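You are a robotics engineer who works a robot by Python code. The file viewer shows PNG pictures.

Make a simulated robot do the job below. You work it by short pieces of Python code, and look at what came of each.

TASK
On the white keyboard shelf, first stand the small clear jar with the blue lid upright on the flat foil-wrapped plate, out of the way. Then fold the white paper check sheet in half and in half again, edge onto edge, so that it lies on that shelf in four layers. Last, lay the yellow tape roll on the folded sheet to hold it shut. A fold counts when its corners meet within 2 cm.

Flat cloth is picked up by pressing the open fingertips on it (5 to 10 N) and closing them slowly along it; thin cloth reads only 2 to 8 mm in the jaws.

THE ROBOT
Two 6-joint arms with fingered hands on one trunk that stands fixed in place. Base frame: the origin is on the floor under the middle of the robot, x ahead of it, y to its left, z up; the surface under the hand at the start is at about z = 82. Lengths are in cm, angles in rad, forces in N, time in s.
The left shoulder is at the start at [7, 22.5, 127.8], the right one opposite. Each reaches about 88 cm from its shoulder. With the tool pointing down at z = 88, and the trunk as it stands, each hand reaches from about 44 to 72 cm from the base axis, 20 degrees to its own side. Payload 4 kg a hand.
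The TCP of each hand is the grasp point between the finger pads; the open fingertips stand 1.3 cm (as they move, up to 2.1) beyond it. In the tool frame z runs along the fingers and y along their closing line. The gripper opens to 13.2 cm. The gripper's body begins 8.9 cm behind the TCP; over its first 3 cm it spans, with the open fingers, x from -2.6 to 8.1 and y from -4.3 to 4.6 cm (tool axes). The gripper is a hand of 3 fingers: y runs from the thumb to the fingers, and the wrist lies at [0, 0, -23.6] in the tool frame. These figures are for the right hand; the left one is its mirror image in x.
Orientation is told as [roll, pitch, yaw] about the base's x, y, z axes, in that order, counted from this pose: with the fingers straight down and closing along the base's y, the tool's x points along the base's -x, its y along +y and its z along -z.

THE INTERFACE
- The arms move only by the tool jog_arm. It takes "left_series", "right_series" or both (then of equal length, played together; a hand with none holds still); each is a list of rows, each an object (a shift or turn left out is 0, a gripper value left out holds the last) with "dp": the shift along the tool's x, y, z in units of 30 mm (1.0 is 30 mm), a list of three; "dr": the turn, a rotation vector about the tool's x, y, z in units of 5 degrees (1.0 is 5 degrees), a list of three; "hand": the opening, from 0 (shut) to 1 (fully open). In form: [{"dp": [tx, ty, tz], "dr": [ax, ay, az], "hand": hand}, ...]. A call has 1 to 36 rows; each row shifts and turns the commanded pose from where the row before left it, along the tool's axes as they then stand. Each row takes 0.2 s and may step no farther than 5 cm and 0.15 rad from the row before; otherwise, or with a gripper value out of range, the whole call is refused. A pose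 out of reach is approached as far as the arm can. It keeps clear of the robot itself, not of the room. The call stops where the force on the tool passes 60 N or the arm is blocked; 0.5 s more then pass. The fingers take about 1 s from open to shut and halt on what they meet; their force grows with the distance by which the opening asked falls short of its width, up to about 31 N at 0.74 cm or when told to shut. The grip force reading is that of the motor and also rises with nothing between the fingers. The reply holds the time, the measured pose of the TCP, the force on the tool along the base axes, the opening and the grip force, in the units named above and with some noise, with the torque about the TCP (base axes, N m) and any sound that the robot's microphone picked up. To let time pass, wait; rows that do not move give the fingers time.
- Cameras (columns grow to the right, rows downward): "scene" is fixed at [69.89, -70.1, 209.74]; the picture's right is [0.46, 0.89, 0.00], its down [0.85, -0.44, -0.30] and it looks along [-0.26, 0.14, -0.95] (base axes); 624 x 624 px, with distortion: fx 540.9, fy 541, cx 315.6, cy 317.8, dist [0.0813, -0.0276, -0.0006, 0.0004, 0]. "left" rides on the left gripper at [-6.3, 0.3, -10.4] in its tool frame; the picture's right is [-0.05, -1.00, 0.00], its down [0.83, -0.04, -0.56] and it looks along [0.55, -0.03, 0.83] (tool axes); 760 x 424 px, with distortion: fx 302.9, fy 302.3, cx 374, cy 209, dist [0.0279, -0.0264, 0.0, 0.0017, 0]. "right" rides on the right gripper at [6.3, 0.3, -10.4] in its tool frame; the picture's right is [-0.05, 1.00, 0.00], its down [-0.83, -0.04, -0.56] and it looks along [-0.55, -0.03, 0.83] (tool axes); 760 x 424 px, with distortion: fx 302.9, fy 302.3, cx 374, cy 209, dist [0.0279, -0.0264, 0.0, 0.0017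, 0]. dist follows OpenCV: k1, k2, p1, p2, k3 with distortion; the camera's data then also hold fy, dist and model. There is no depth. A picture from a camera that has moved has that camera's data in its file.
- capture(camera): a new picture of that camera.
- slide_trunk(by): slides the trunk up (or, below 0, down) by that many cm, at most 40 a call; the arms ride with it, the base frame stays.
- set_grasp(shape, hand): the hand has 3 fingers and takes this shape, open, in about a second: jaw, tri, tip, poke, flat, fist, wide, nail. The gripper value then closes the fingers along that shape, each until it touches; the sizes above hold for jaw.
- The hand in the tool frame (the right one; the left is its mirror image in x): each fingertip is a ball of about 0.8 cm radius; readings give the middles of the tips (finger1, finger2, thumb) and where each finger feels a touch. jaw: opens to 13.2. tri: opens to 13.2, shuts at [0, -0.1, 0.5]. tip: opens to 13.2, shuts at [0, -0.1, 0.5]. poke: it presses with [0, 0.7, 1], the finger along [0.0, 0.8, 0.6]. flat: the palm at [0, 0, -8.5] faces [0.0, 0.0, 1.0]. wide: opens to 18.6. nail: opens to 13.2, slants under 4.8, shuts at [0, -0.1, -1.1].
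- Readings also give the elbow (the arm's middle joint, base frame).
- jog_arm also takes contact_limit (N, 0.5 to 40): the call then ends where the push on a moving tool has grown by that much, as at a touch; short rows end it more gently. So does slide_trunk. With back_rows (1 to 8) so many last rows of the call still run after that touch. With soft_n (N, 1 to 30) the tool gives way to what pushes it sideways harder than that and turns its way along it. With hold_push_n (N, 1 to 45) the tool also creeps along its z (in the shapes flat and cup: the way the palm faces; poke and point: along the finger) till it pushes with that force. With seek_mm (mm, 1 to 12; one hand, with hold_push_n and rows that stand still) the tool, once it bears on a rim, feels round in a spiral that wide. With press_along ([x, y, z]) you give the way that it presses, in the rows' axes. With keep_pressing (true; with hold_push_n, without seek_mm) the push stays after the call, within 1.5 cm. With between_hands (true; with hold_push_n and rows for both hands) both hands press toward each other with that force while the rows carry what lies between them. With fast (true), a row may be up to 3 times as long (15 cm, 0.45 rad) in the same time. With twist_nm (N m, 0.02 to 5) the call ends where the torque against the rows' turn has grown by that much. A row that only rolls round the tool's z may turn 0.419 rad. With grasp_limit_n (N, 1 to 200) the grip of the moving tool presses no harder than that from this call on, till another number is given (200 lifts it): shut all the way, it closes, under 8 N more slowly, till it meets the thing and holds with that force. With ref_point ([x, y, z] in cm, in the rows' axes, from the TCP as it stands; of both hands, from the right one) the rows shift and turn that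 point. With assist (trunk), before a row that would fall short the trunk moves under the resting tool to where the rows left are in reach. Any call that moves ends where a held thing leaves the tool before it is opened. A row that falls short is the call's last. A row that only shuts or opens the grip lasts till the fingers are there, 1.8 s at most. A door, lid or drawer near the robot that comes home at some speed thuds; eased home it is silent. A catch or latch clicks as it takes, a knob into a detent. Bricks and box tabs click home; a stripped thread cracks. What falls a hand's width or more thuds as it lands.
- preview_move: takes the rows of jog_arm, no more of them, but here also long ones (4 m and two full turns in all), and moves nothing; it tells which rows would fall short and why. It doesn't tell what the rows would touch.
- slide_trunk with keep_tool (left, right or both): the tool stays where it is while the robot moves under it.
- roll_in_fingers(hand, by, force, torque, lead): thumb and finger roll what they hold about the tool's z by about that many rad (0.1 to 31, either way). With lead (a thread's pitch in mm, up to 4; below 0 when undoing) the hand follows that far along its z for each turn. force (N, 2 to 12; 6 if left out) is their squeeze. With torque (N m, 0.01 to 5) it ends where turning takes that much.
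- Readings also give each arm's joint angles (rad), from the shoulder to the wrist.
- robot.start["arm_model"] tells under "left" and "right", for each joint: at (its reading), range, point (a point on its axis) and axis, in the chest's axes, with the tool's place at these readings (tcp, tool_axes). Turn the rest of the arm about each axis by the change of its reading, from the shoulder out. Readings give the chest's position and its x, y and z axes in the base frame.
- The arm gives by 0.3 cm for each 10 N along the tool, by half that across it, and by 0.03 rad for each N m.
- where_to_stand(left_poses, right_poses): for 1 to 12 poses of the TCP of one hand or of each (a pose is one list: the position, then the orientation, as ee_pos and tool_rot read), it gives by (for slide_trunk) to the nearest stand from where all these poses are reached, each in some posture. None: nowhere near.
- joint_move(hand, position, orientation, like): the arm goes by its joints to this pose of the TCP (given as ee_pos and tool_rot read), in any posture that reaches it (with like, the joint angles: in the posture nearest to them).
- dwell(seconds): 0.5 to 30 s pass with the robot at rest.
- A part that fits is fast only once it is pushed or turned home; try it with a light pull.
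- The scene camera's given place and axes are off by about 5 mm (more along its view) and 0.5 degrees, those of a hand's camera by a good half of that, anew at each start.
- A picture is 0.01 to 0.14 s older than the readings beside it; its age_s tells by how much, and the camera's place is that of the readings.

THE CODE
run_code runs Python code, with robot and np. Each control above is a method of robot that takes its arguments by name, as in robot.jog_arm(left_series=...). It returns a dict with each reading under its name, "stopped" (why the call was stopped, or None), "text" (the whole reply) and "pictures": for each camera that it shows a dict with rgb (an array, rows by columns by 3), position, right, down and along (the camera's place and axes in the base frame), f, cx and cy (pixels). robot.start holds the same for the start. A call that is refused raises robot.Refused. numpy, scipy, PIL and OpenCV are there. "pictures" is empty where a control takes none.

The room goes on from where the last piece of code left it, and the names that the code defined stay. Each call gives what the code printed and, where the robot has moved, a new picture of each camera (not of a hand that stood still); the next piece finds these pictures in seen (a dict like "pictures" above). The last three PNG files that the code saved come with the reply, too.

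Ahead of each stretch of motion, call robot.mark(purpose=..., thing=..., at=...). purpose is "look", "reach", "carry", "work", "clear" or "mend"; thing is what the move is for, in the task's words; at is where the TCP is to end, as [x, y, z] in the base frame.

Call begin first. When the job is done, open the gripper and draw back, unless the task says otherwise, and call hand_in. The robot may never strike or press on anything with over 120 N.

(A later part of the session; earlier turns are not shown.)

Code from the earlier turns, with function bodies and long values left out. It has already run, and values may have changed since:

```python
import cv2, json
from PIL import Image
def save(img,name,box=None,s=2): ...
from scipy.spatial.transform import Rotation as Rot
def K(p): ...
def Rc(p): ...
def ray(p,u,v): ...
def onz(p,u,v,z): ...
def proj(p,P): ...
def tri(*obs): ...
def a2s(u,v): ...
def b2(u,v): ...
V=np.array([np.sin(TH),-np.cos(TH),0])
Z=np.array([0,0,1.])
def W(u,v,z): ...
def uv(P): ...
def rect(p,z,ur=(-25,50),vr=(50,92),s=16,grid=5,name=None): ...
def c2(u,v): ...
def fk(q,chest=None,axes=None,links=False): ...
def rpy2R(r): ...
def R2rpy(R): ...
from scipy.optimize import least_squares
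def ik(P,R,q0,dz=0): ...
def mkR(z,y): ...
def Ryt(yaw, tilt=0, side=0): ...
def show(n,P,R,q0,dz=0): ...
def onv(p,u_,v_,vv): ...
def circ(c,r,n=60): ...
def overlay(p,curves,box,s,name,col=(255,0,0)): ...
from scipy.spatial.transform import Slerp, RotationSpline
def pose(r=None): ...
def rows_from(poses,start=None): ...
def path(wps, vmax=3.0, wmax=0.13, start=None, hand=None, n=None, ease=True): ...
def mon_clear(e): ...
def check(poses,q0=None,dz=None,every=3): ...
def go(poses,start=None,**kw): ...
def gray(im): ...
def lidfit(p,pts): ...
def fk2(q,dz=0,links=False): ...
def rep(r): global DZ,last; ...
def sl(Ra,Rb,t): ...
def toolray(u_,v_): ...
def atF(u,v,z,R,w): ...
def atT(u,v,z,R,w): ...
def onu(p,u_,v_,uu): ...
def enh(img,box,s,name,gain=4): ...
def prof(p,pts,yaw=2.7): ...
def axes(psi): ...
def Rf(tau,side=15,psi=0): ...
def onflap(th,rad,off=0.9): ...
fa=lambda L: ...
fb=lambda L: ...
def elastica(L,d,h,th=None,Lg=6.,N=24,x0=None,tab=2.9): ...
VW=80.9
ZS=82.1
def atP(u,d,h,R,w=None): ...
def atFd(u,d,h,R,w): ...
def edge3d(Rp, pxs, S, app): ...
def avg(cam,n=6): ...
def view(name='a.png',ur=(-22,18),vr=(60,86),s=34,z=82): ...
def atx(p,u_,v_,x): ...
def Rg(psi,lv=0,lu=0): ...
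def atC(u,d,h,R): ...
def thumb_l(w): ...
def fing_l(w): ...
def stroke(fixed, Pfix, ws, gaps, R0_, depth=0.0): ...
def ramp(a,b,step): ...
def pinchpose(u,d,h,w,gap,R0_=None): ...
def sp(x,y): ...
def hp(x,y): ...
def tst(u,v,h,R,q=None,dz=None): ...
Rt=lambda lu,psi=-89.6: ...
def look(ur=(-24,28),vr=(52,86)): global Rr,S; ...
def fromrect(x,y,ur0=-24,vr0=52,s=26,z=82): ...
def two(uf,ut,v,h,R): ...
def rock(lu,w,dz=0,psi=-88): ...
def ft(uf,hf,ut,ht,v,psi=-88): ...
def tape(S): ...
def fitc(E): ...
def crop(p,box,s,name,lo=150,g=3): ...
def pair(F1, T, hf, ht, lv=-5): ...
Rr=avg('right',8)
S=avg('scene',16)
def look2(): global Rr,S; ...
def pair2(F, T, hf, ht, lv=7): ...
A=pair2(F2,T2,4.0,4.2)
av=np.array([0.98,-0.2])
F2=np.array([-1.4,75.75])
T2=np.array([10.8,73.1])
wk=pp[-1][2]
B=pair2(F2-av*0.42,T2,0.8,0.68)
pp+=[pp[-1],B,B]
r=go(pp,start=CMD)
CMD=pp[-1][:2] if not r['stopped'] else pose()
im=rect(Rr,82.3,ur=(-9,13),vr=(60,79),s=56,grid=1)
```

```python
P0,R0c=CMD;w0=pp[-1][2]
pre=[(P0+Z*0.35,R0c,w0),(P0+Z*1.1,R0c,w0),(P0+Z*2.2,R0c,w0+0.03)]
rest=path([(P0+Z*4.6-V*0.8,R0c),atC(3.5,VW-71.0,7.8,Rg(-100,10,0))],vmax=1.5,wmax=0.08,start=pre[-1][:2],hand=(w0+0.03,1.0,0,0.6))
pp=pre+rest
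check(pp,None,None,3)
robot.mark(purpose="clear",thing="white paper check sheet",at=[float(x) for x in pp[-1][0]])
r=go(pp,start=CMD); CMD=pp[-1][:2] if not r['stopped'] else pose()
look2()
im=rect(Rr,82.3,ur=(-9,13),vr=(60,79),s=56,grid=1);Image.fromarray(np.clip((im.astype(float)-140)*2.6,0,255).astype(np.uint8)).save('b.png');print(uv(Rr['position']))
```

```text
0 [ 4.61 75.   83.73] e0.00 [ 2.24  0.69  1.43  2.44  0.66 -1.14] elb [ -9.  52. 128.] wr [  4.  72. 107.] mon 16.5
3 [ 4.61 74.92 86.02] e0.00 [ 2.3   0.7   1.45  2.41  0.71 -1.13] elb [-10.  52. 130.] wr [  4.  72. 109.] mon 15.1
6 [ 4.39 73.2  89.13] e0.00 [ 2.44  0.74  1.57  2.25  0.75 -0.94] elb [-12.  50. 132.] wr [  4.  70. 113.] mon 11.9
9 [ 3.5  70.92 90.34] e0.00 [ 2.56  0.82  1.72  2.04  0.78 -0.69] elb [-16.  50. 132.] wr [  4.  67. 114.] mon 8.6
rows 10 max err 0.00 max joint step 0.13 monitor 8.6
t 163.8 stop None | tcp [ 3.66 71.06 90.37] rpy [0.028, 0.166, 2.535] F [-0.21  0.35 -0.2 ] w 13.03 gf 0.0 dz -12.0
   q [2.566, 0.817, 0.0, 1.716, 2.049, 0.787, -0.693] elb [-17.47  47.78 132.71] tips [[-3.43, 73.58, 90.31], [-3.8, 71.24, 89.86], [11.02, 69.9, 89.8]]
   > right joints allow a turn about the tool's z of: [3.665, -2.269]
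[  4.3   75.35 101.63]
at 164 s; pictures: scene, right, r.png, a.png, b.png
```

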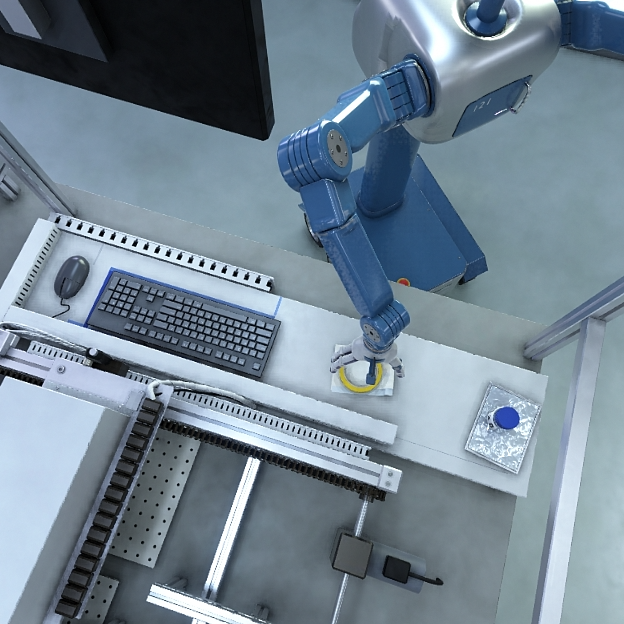

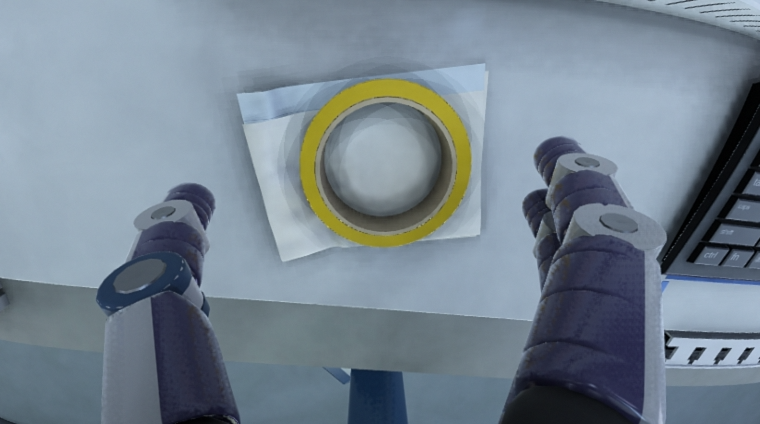

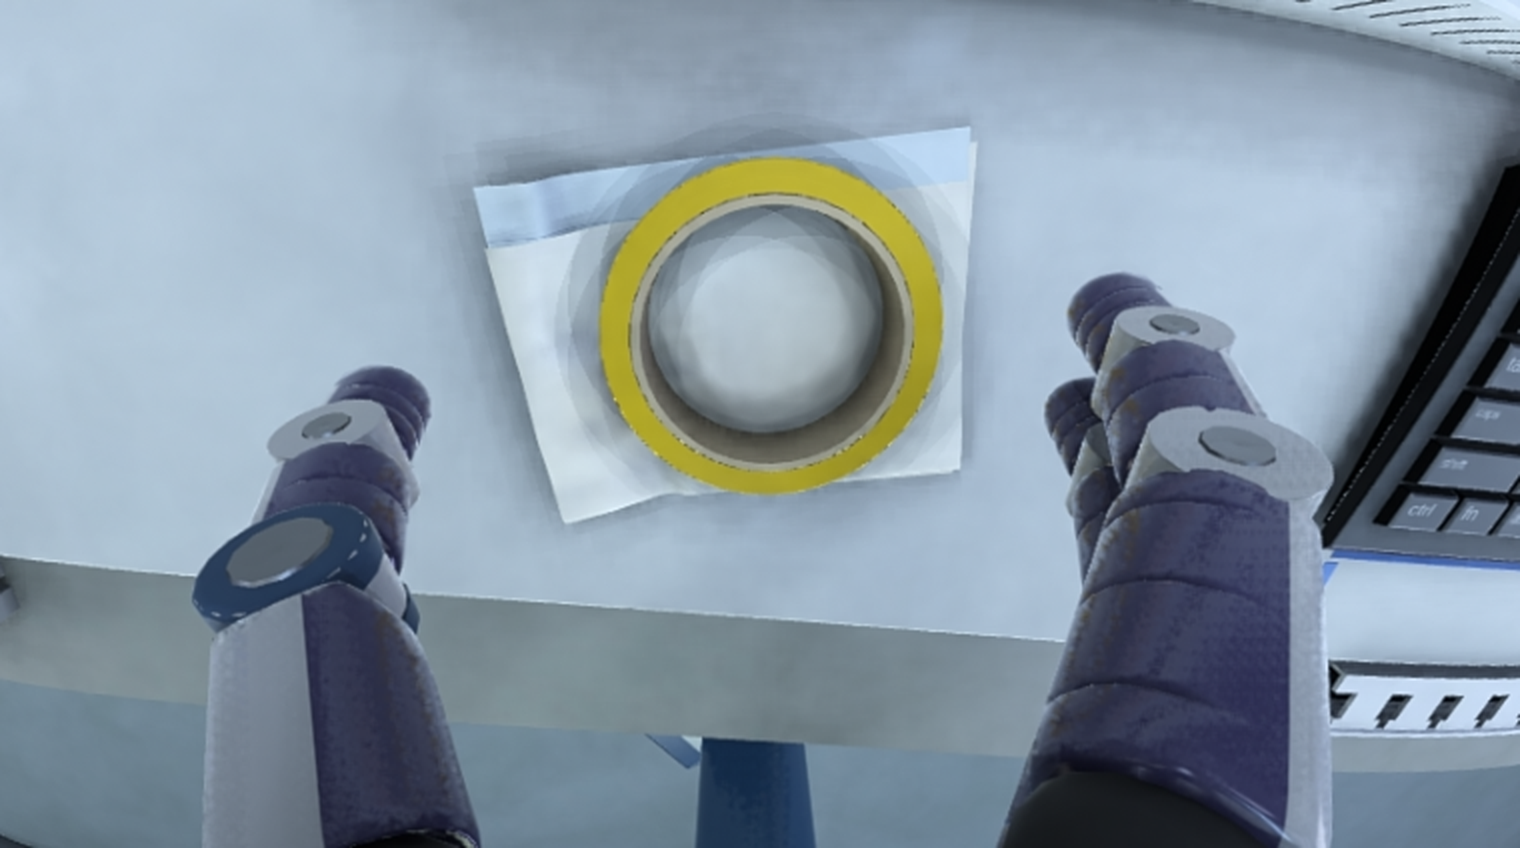

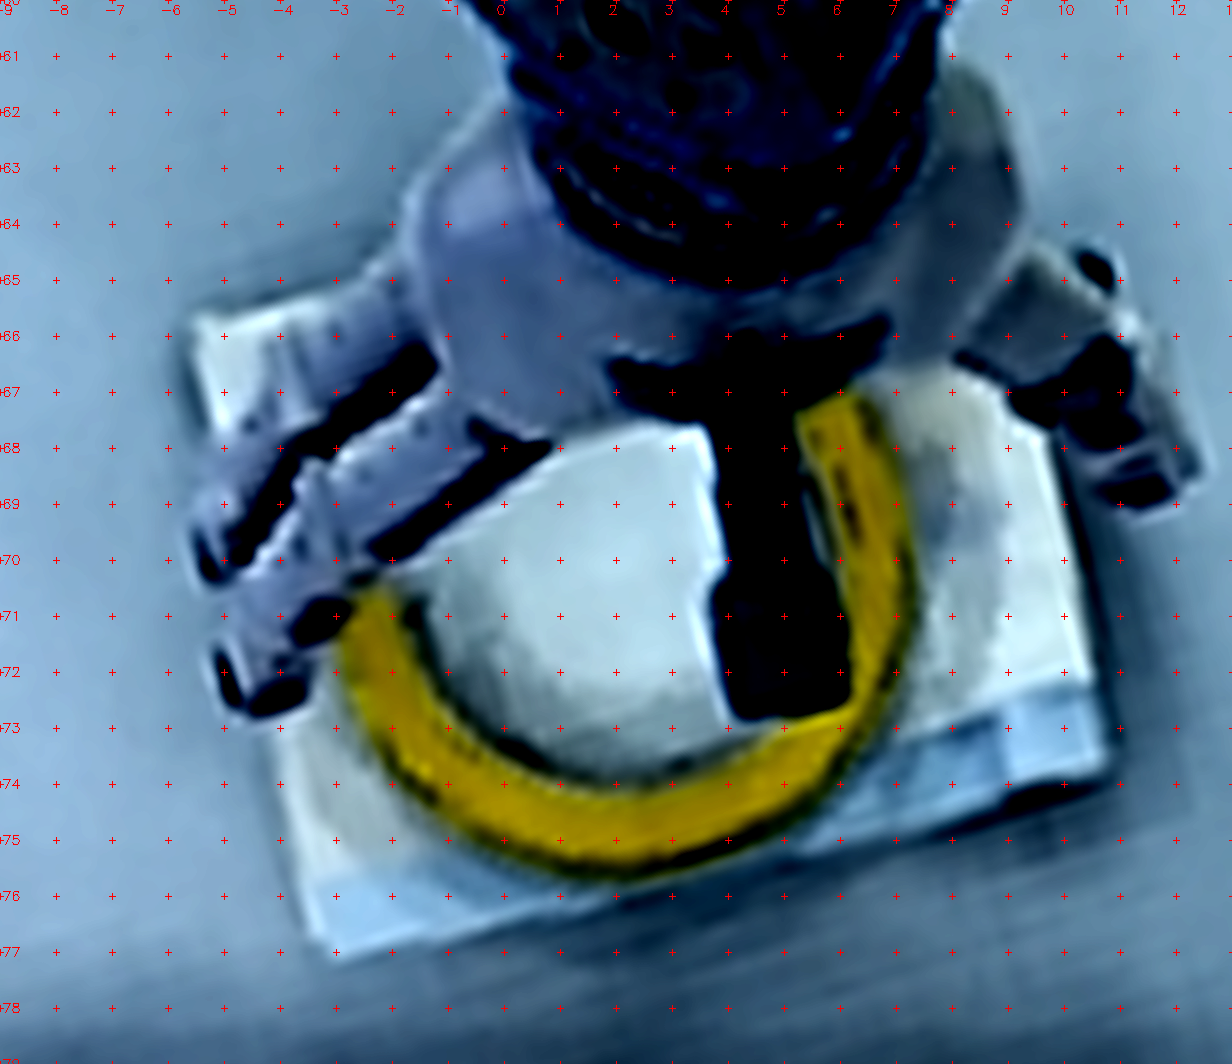

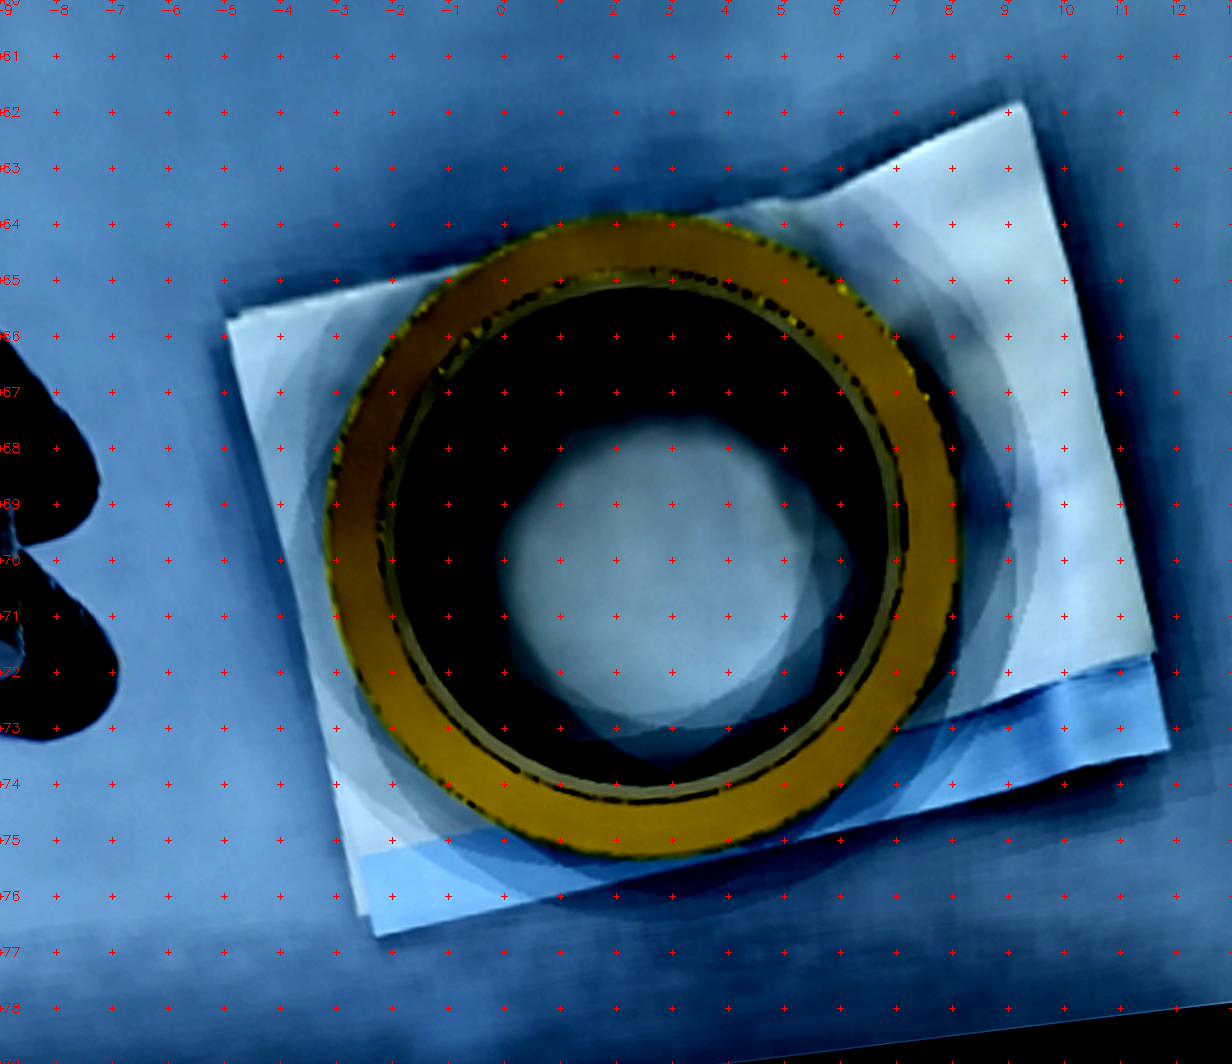

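```python
Rr=avg('right',24)
im=rect(Rr,82.3,ur=(-4.5,-0.5),vr=(73.5,77.5),s=240,grid=1);Image.fromarray(np.clip((im.astype(float)-140)*2.8,0,255).astype(np.uint8)).save('b.png')
im=rect(Rr,82.3,ur=(-6.5,-2.5),vr=(64,68),s=240,grid=1);Image.fromarray(np.clip((im.astype(float)-140)*2.8,0,255).astype(np.uint8)).save('a.png')
im=Rr['rgb'].astype(int);m=((im[...,0]-im[...,2]>70)&(im[...,1]-im[...,2]>70)).astype(np.uint8)
cs,_=cv2.findContours(m,cv2.RETR_EXTERNAL,cv2.CHAIN_APPROX_NONE);c=max(cs,key=len)[:,0]
for z in (84.3,84.5,84.7,84.9): print(z,fitc(np.array([uv(onz(Rr,*p,z)) for p in c[::5]])))
```

```text
84.3 (array([ 2.69, 70.2 ]), 5.03)
84.5 (array([ 2.7 , 70.26]), 4.97)
84.7 (array([ 2.72, 70.32]), 4.91)
84.9 (array([ 2.74, 70.38]), 4.86)
at 164 s; pictures: b.png, a.png
```

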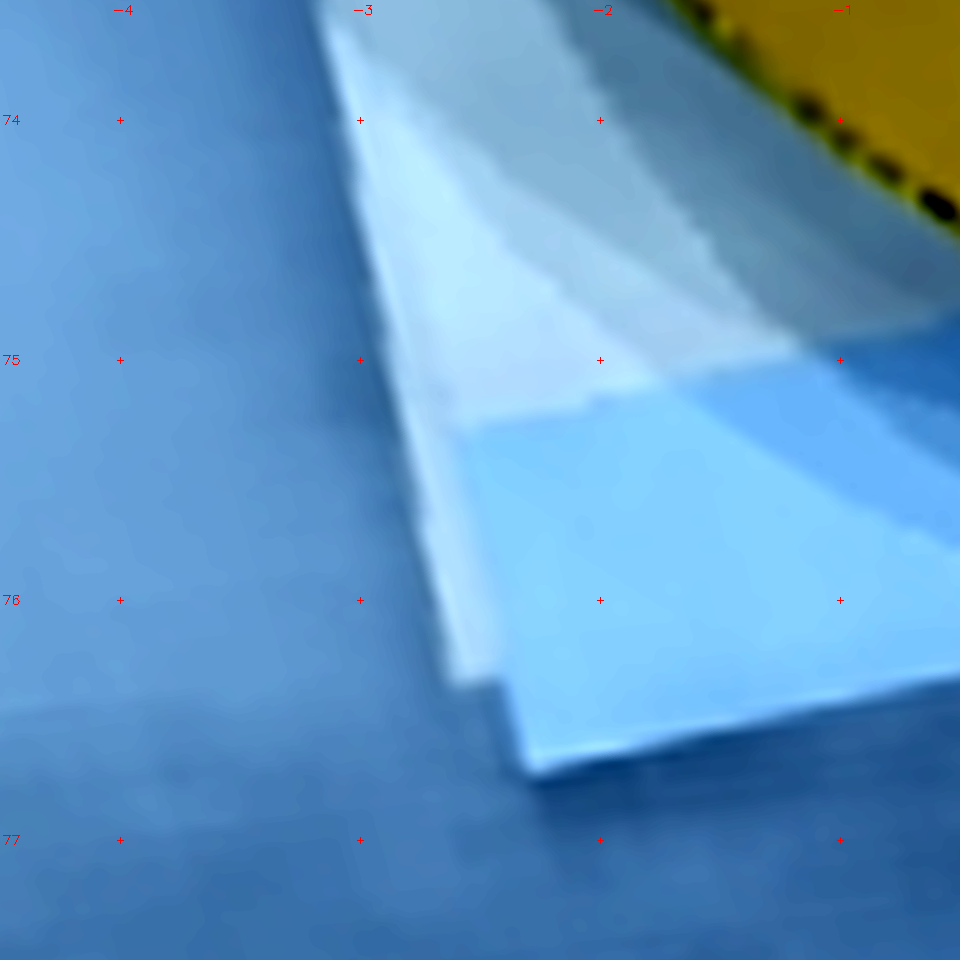

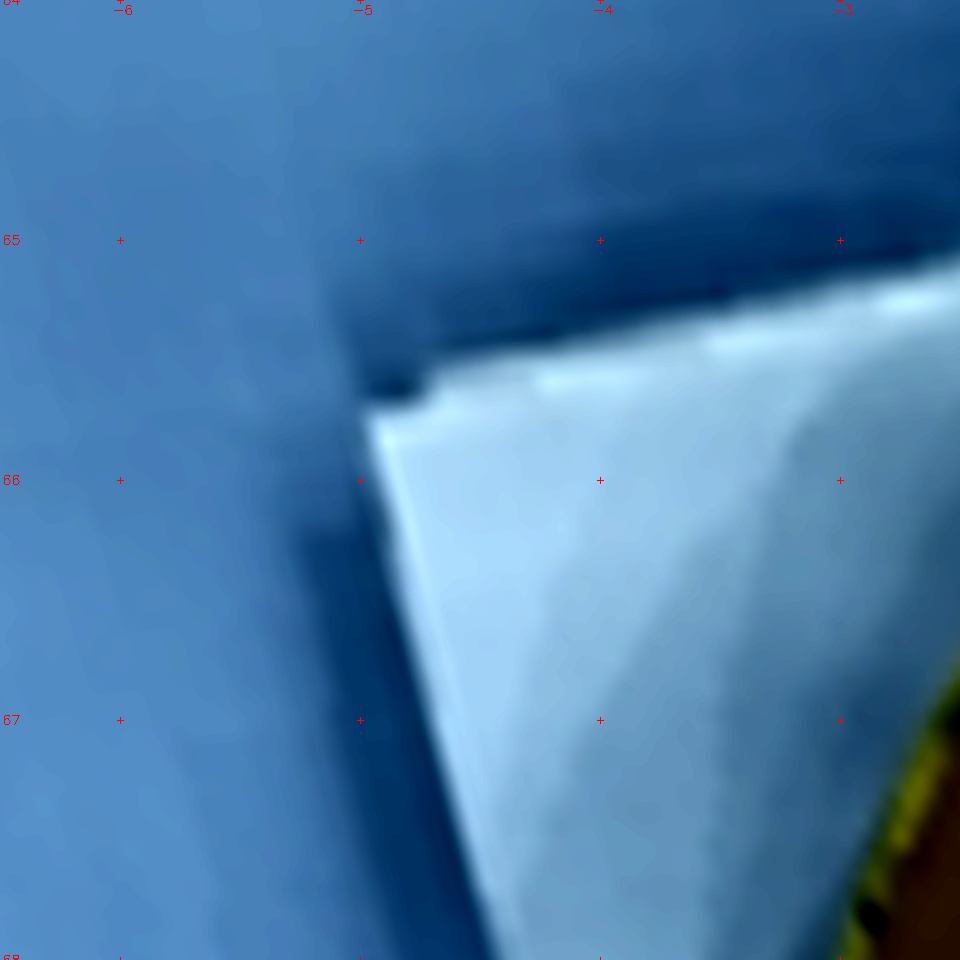

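```python
pp=path([atC(6.0,VW-68.0,12.5,Rg(-100,10,0)),atC(12.0,VW-57.0,17.0,Rg(-100,8,0))],vmax=2.6,start=CMD)
check(pp,None,None,3)
pv=robot.preview_move(right_series=rows_from(pp,CMD));print(pv['text'][:300])
```

```text
0 [ 3.8  70.62 91.03] e0.00 [ 2.58  0.81  1.73  2.05  0.8  -0.68] elb [-16.  49. 133.] wr [  4.  67. 114.] mon 8.5
3 [ 6.59 67.07 95.71] e0.00 [ 2.7   0.7   1.83  2.14  0.84 -0.63] elb [-14.  47. 137.] wr [  7.  63. 119.] mon 8.8
6 [ 9.89 61.33 98.76] e0.00 [ 2.78  0.51  1.95  2.33  0.8  -0.6 ] elb [-11.  43. 141.] wr [ 10.  58. 122.] mon 13.1
9 [12.   56.94 99.55] e0.00 [ 2.82  0.34  2.04  2.5   0.72 -0.62] elb [ -8.  39. 143.] wr [ 12.  54. 123.] mon 17.7
rows 10 max err 0.00 max joint step 0.08 monitor 8.2
every row is in reach
right fingertips at the last pose, as now bent (base frame): [[45.5, -38.6, 99.3], [43.6, -37.3, 98.9], [53.1, -25.7, 98.9]]
at 164 s; pictures: scene
```

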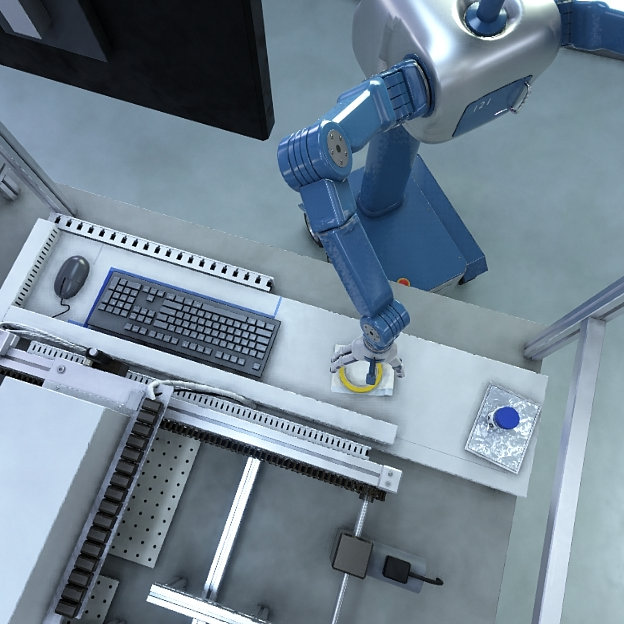

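```python
robot.mark(purpose="clear",thing="yellow tape roll",at=[float(x) for x in pp[-1][0]])
r=go(pp,start=CMD); CMD=pp[-1][:2] if not r['stopped'] else pose()
S=avg('scene',10);Rr=avg('right',8)
Image.fromarray(Rr['rgb']).resize((1520,848),Image.LANCZOS).save('r.png')
S0=robot.start['pictures']['scene']
p0=dict(S);p0['rgb']=S0['rgb']
a=rect(p0,82,ur=(-85,50),vr=(52,88),s=11,grid=10);b=rect(S,82,ur=(-85,50),vr=(52,88),s=11,grid=10)
Image.fromarray(np.vstack([a,b])).save('b.png')
im=rect(S,82,ur=(-9,13),vr=(60,79),s=56,grid=1);Image.fromarray(np.clip((im.astype(float)-120)*2.2,0,255).astype(np.uint8)).save('a.png')
```

```text
t 166.7 stop None | tcp [12.   57.11 99.35] rpy [0.02, 0.144, 2.537] F [ 0.07 -0.64 -0.6 ] w 13.03 gf 0.1 dz -12.0
   q [2.82, 0.353, 0.0, 2.051, 2.48, 0.714, -0.6] elb [-10.27  37.51 143.58] tips [[4.91, 59.65, 99.2], [4.54, 57.3, 98.81], [19.36, 55.92, 98.84]]
   > right joints allow a turn about the tool's z of: [3.665, -2.269]
at 167 s; pictures: scene, right, r.png, b.png, a.png
```

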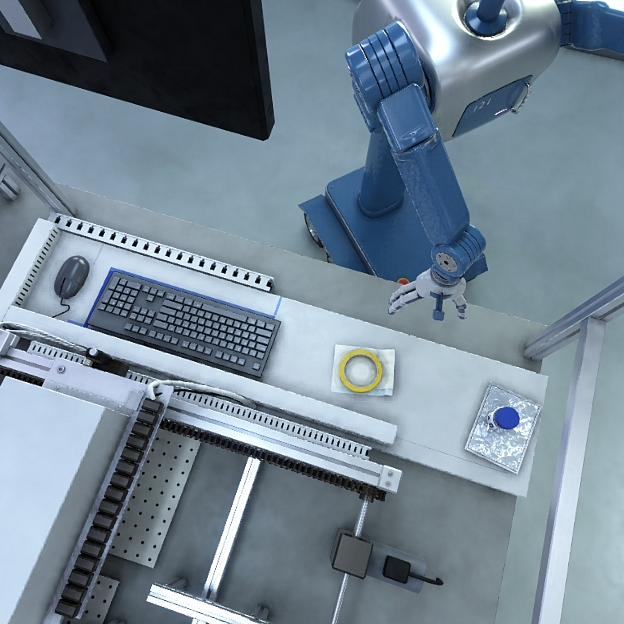

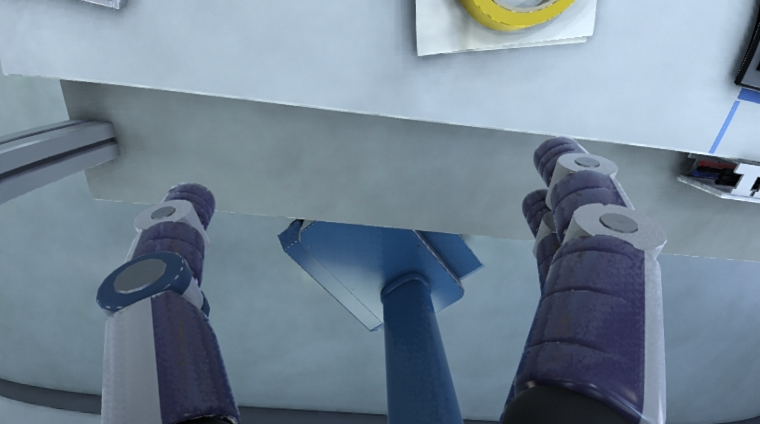

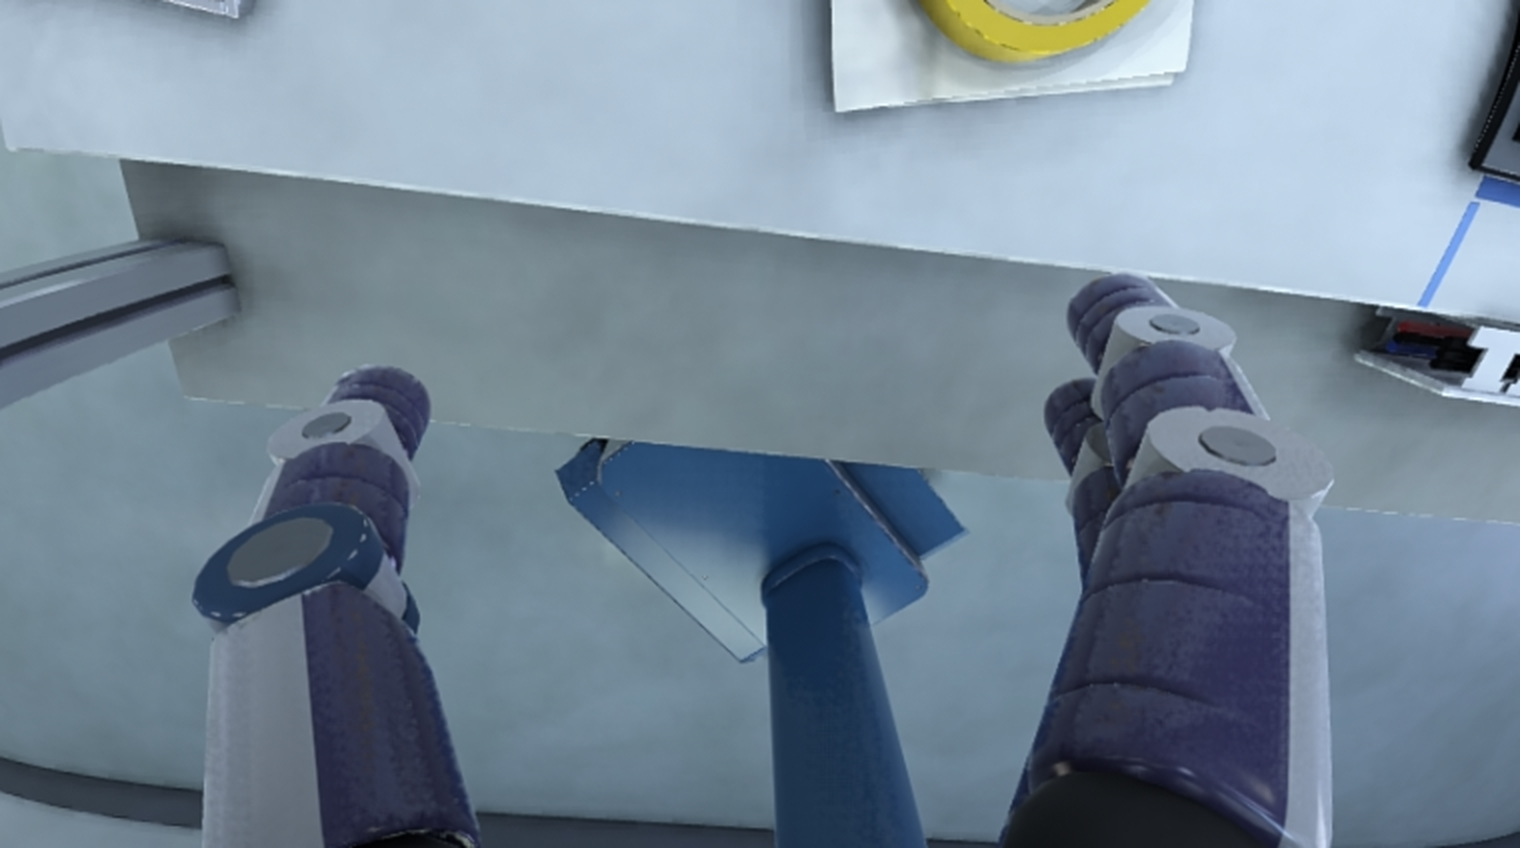

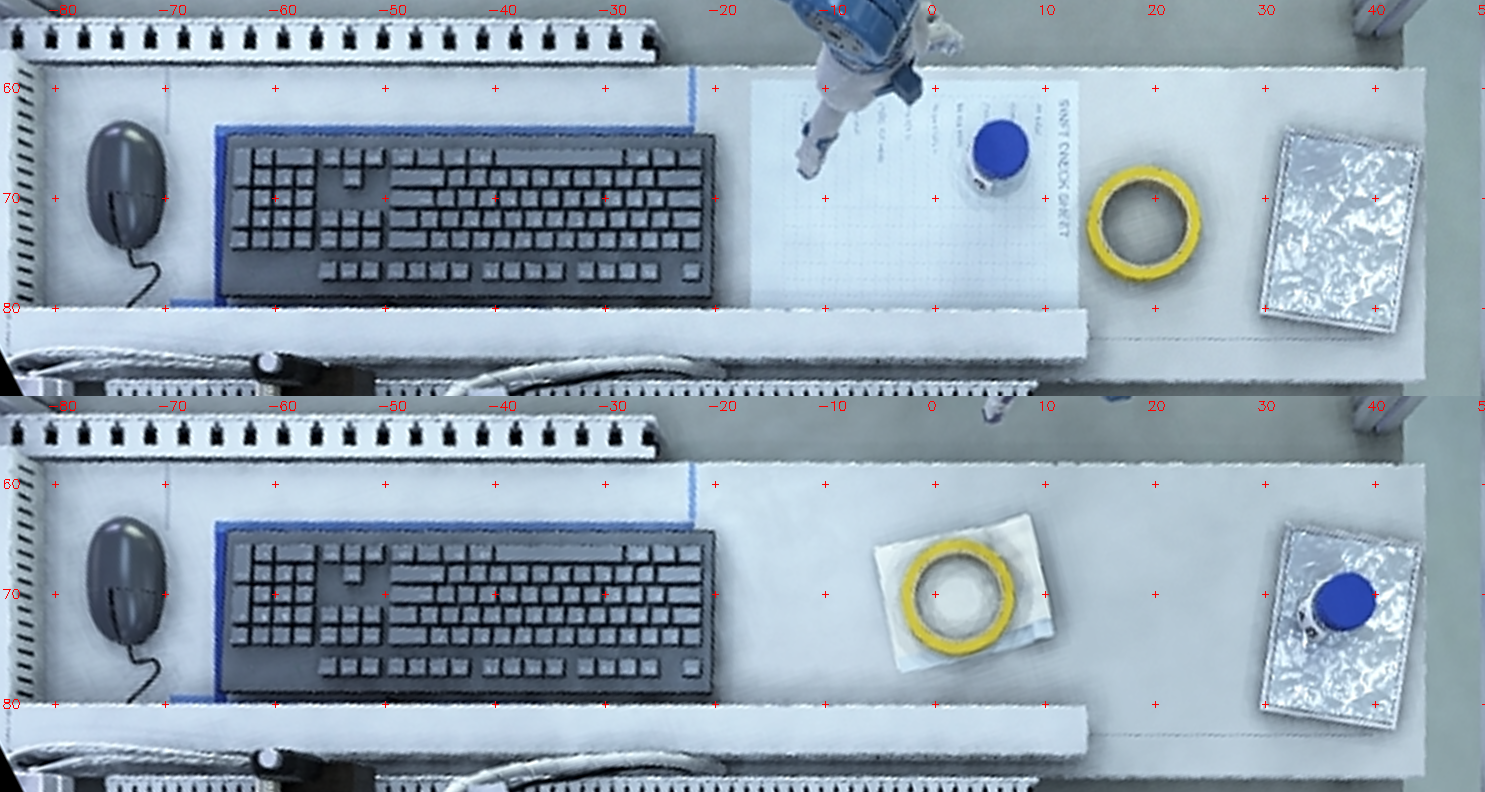

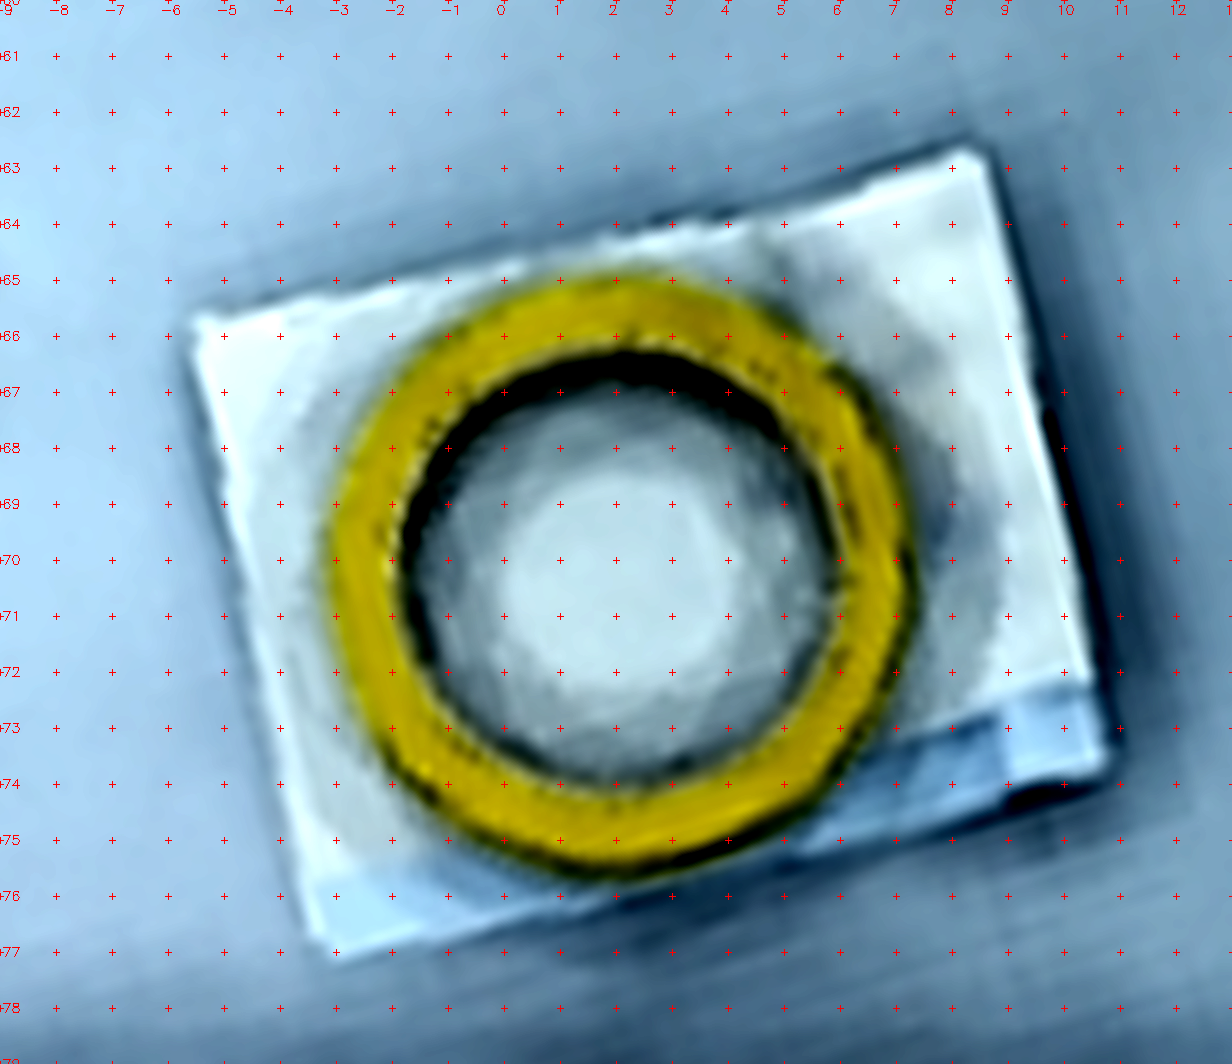

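Request:
hand_in()

```text
Handed in.
```

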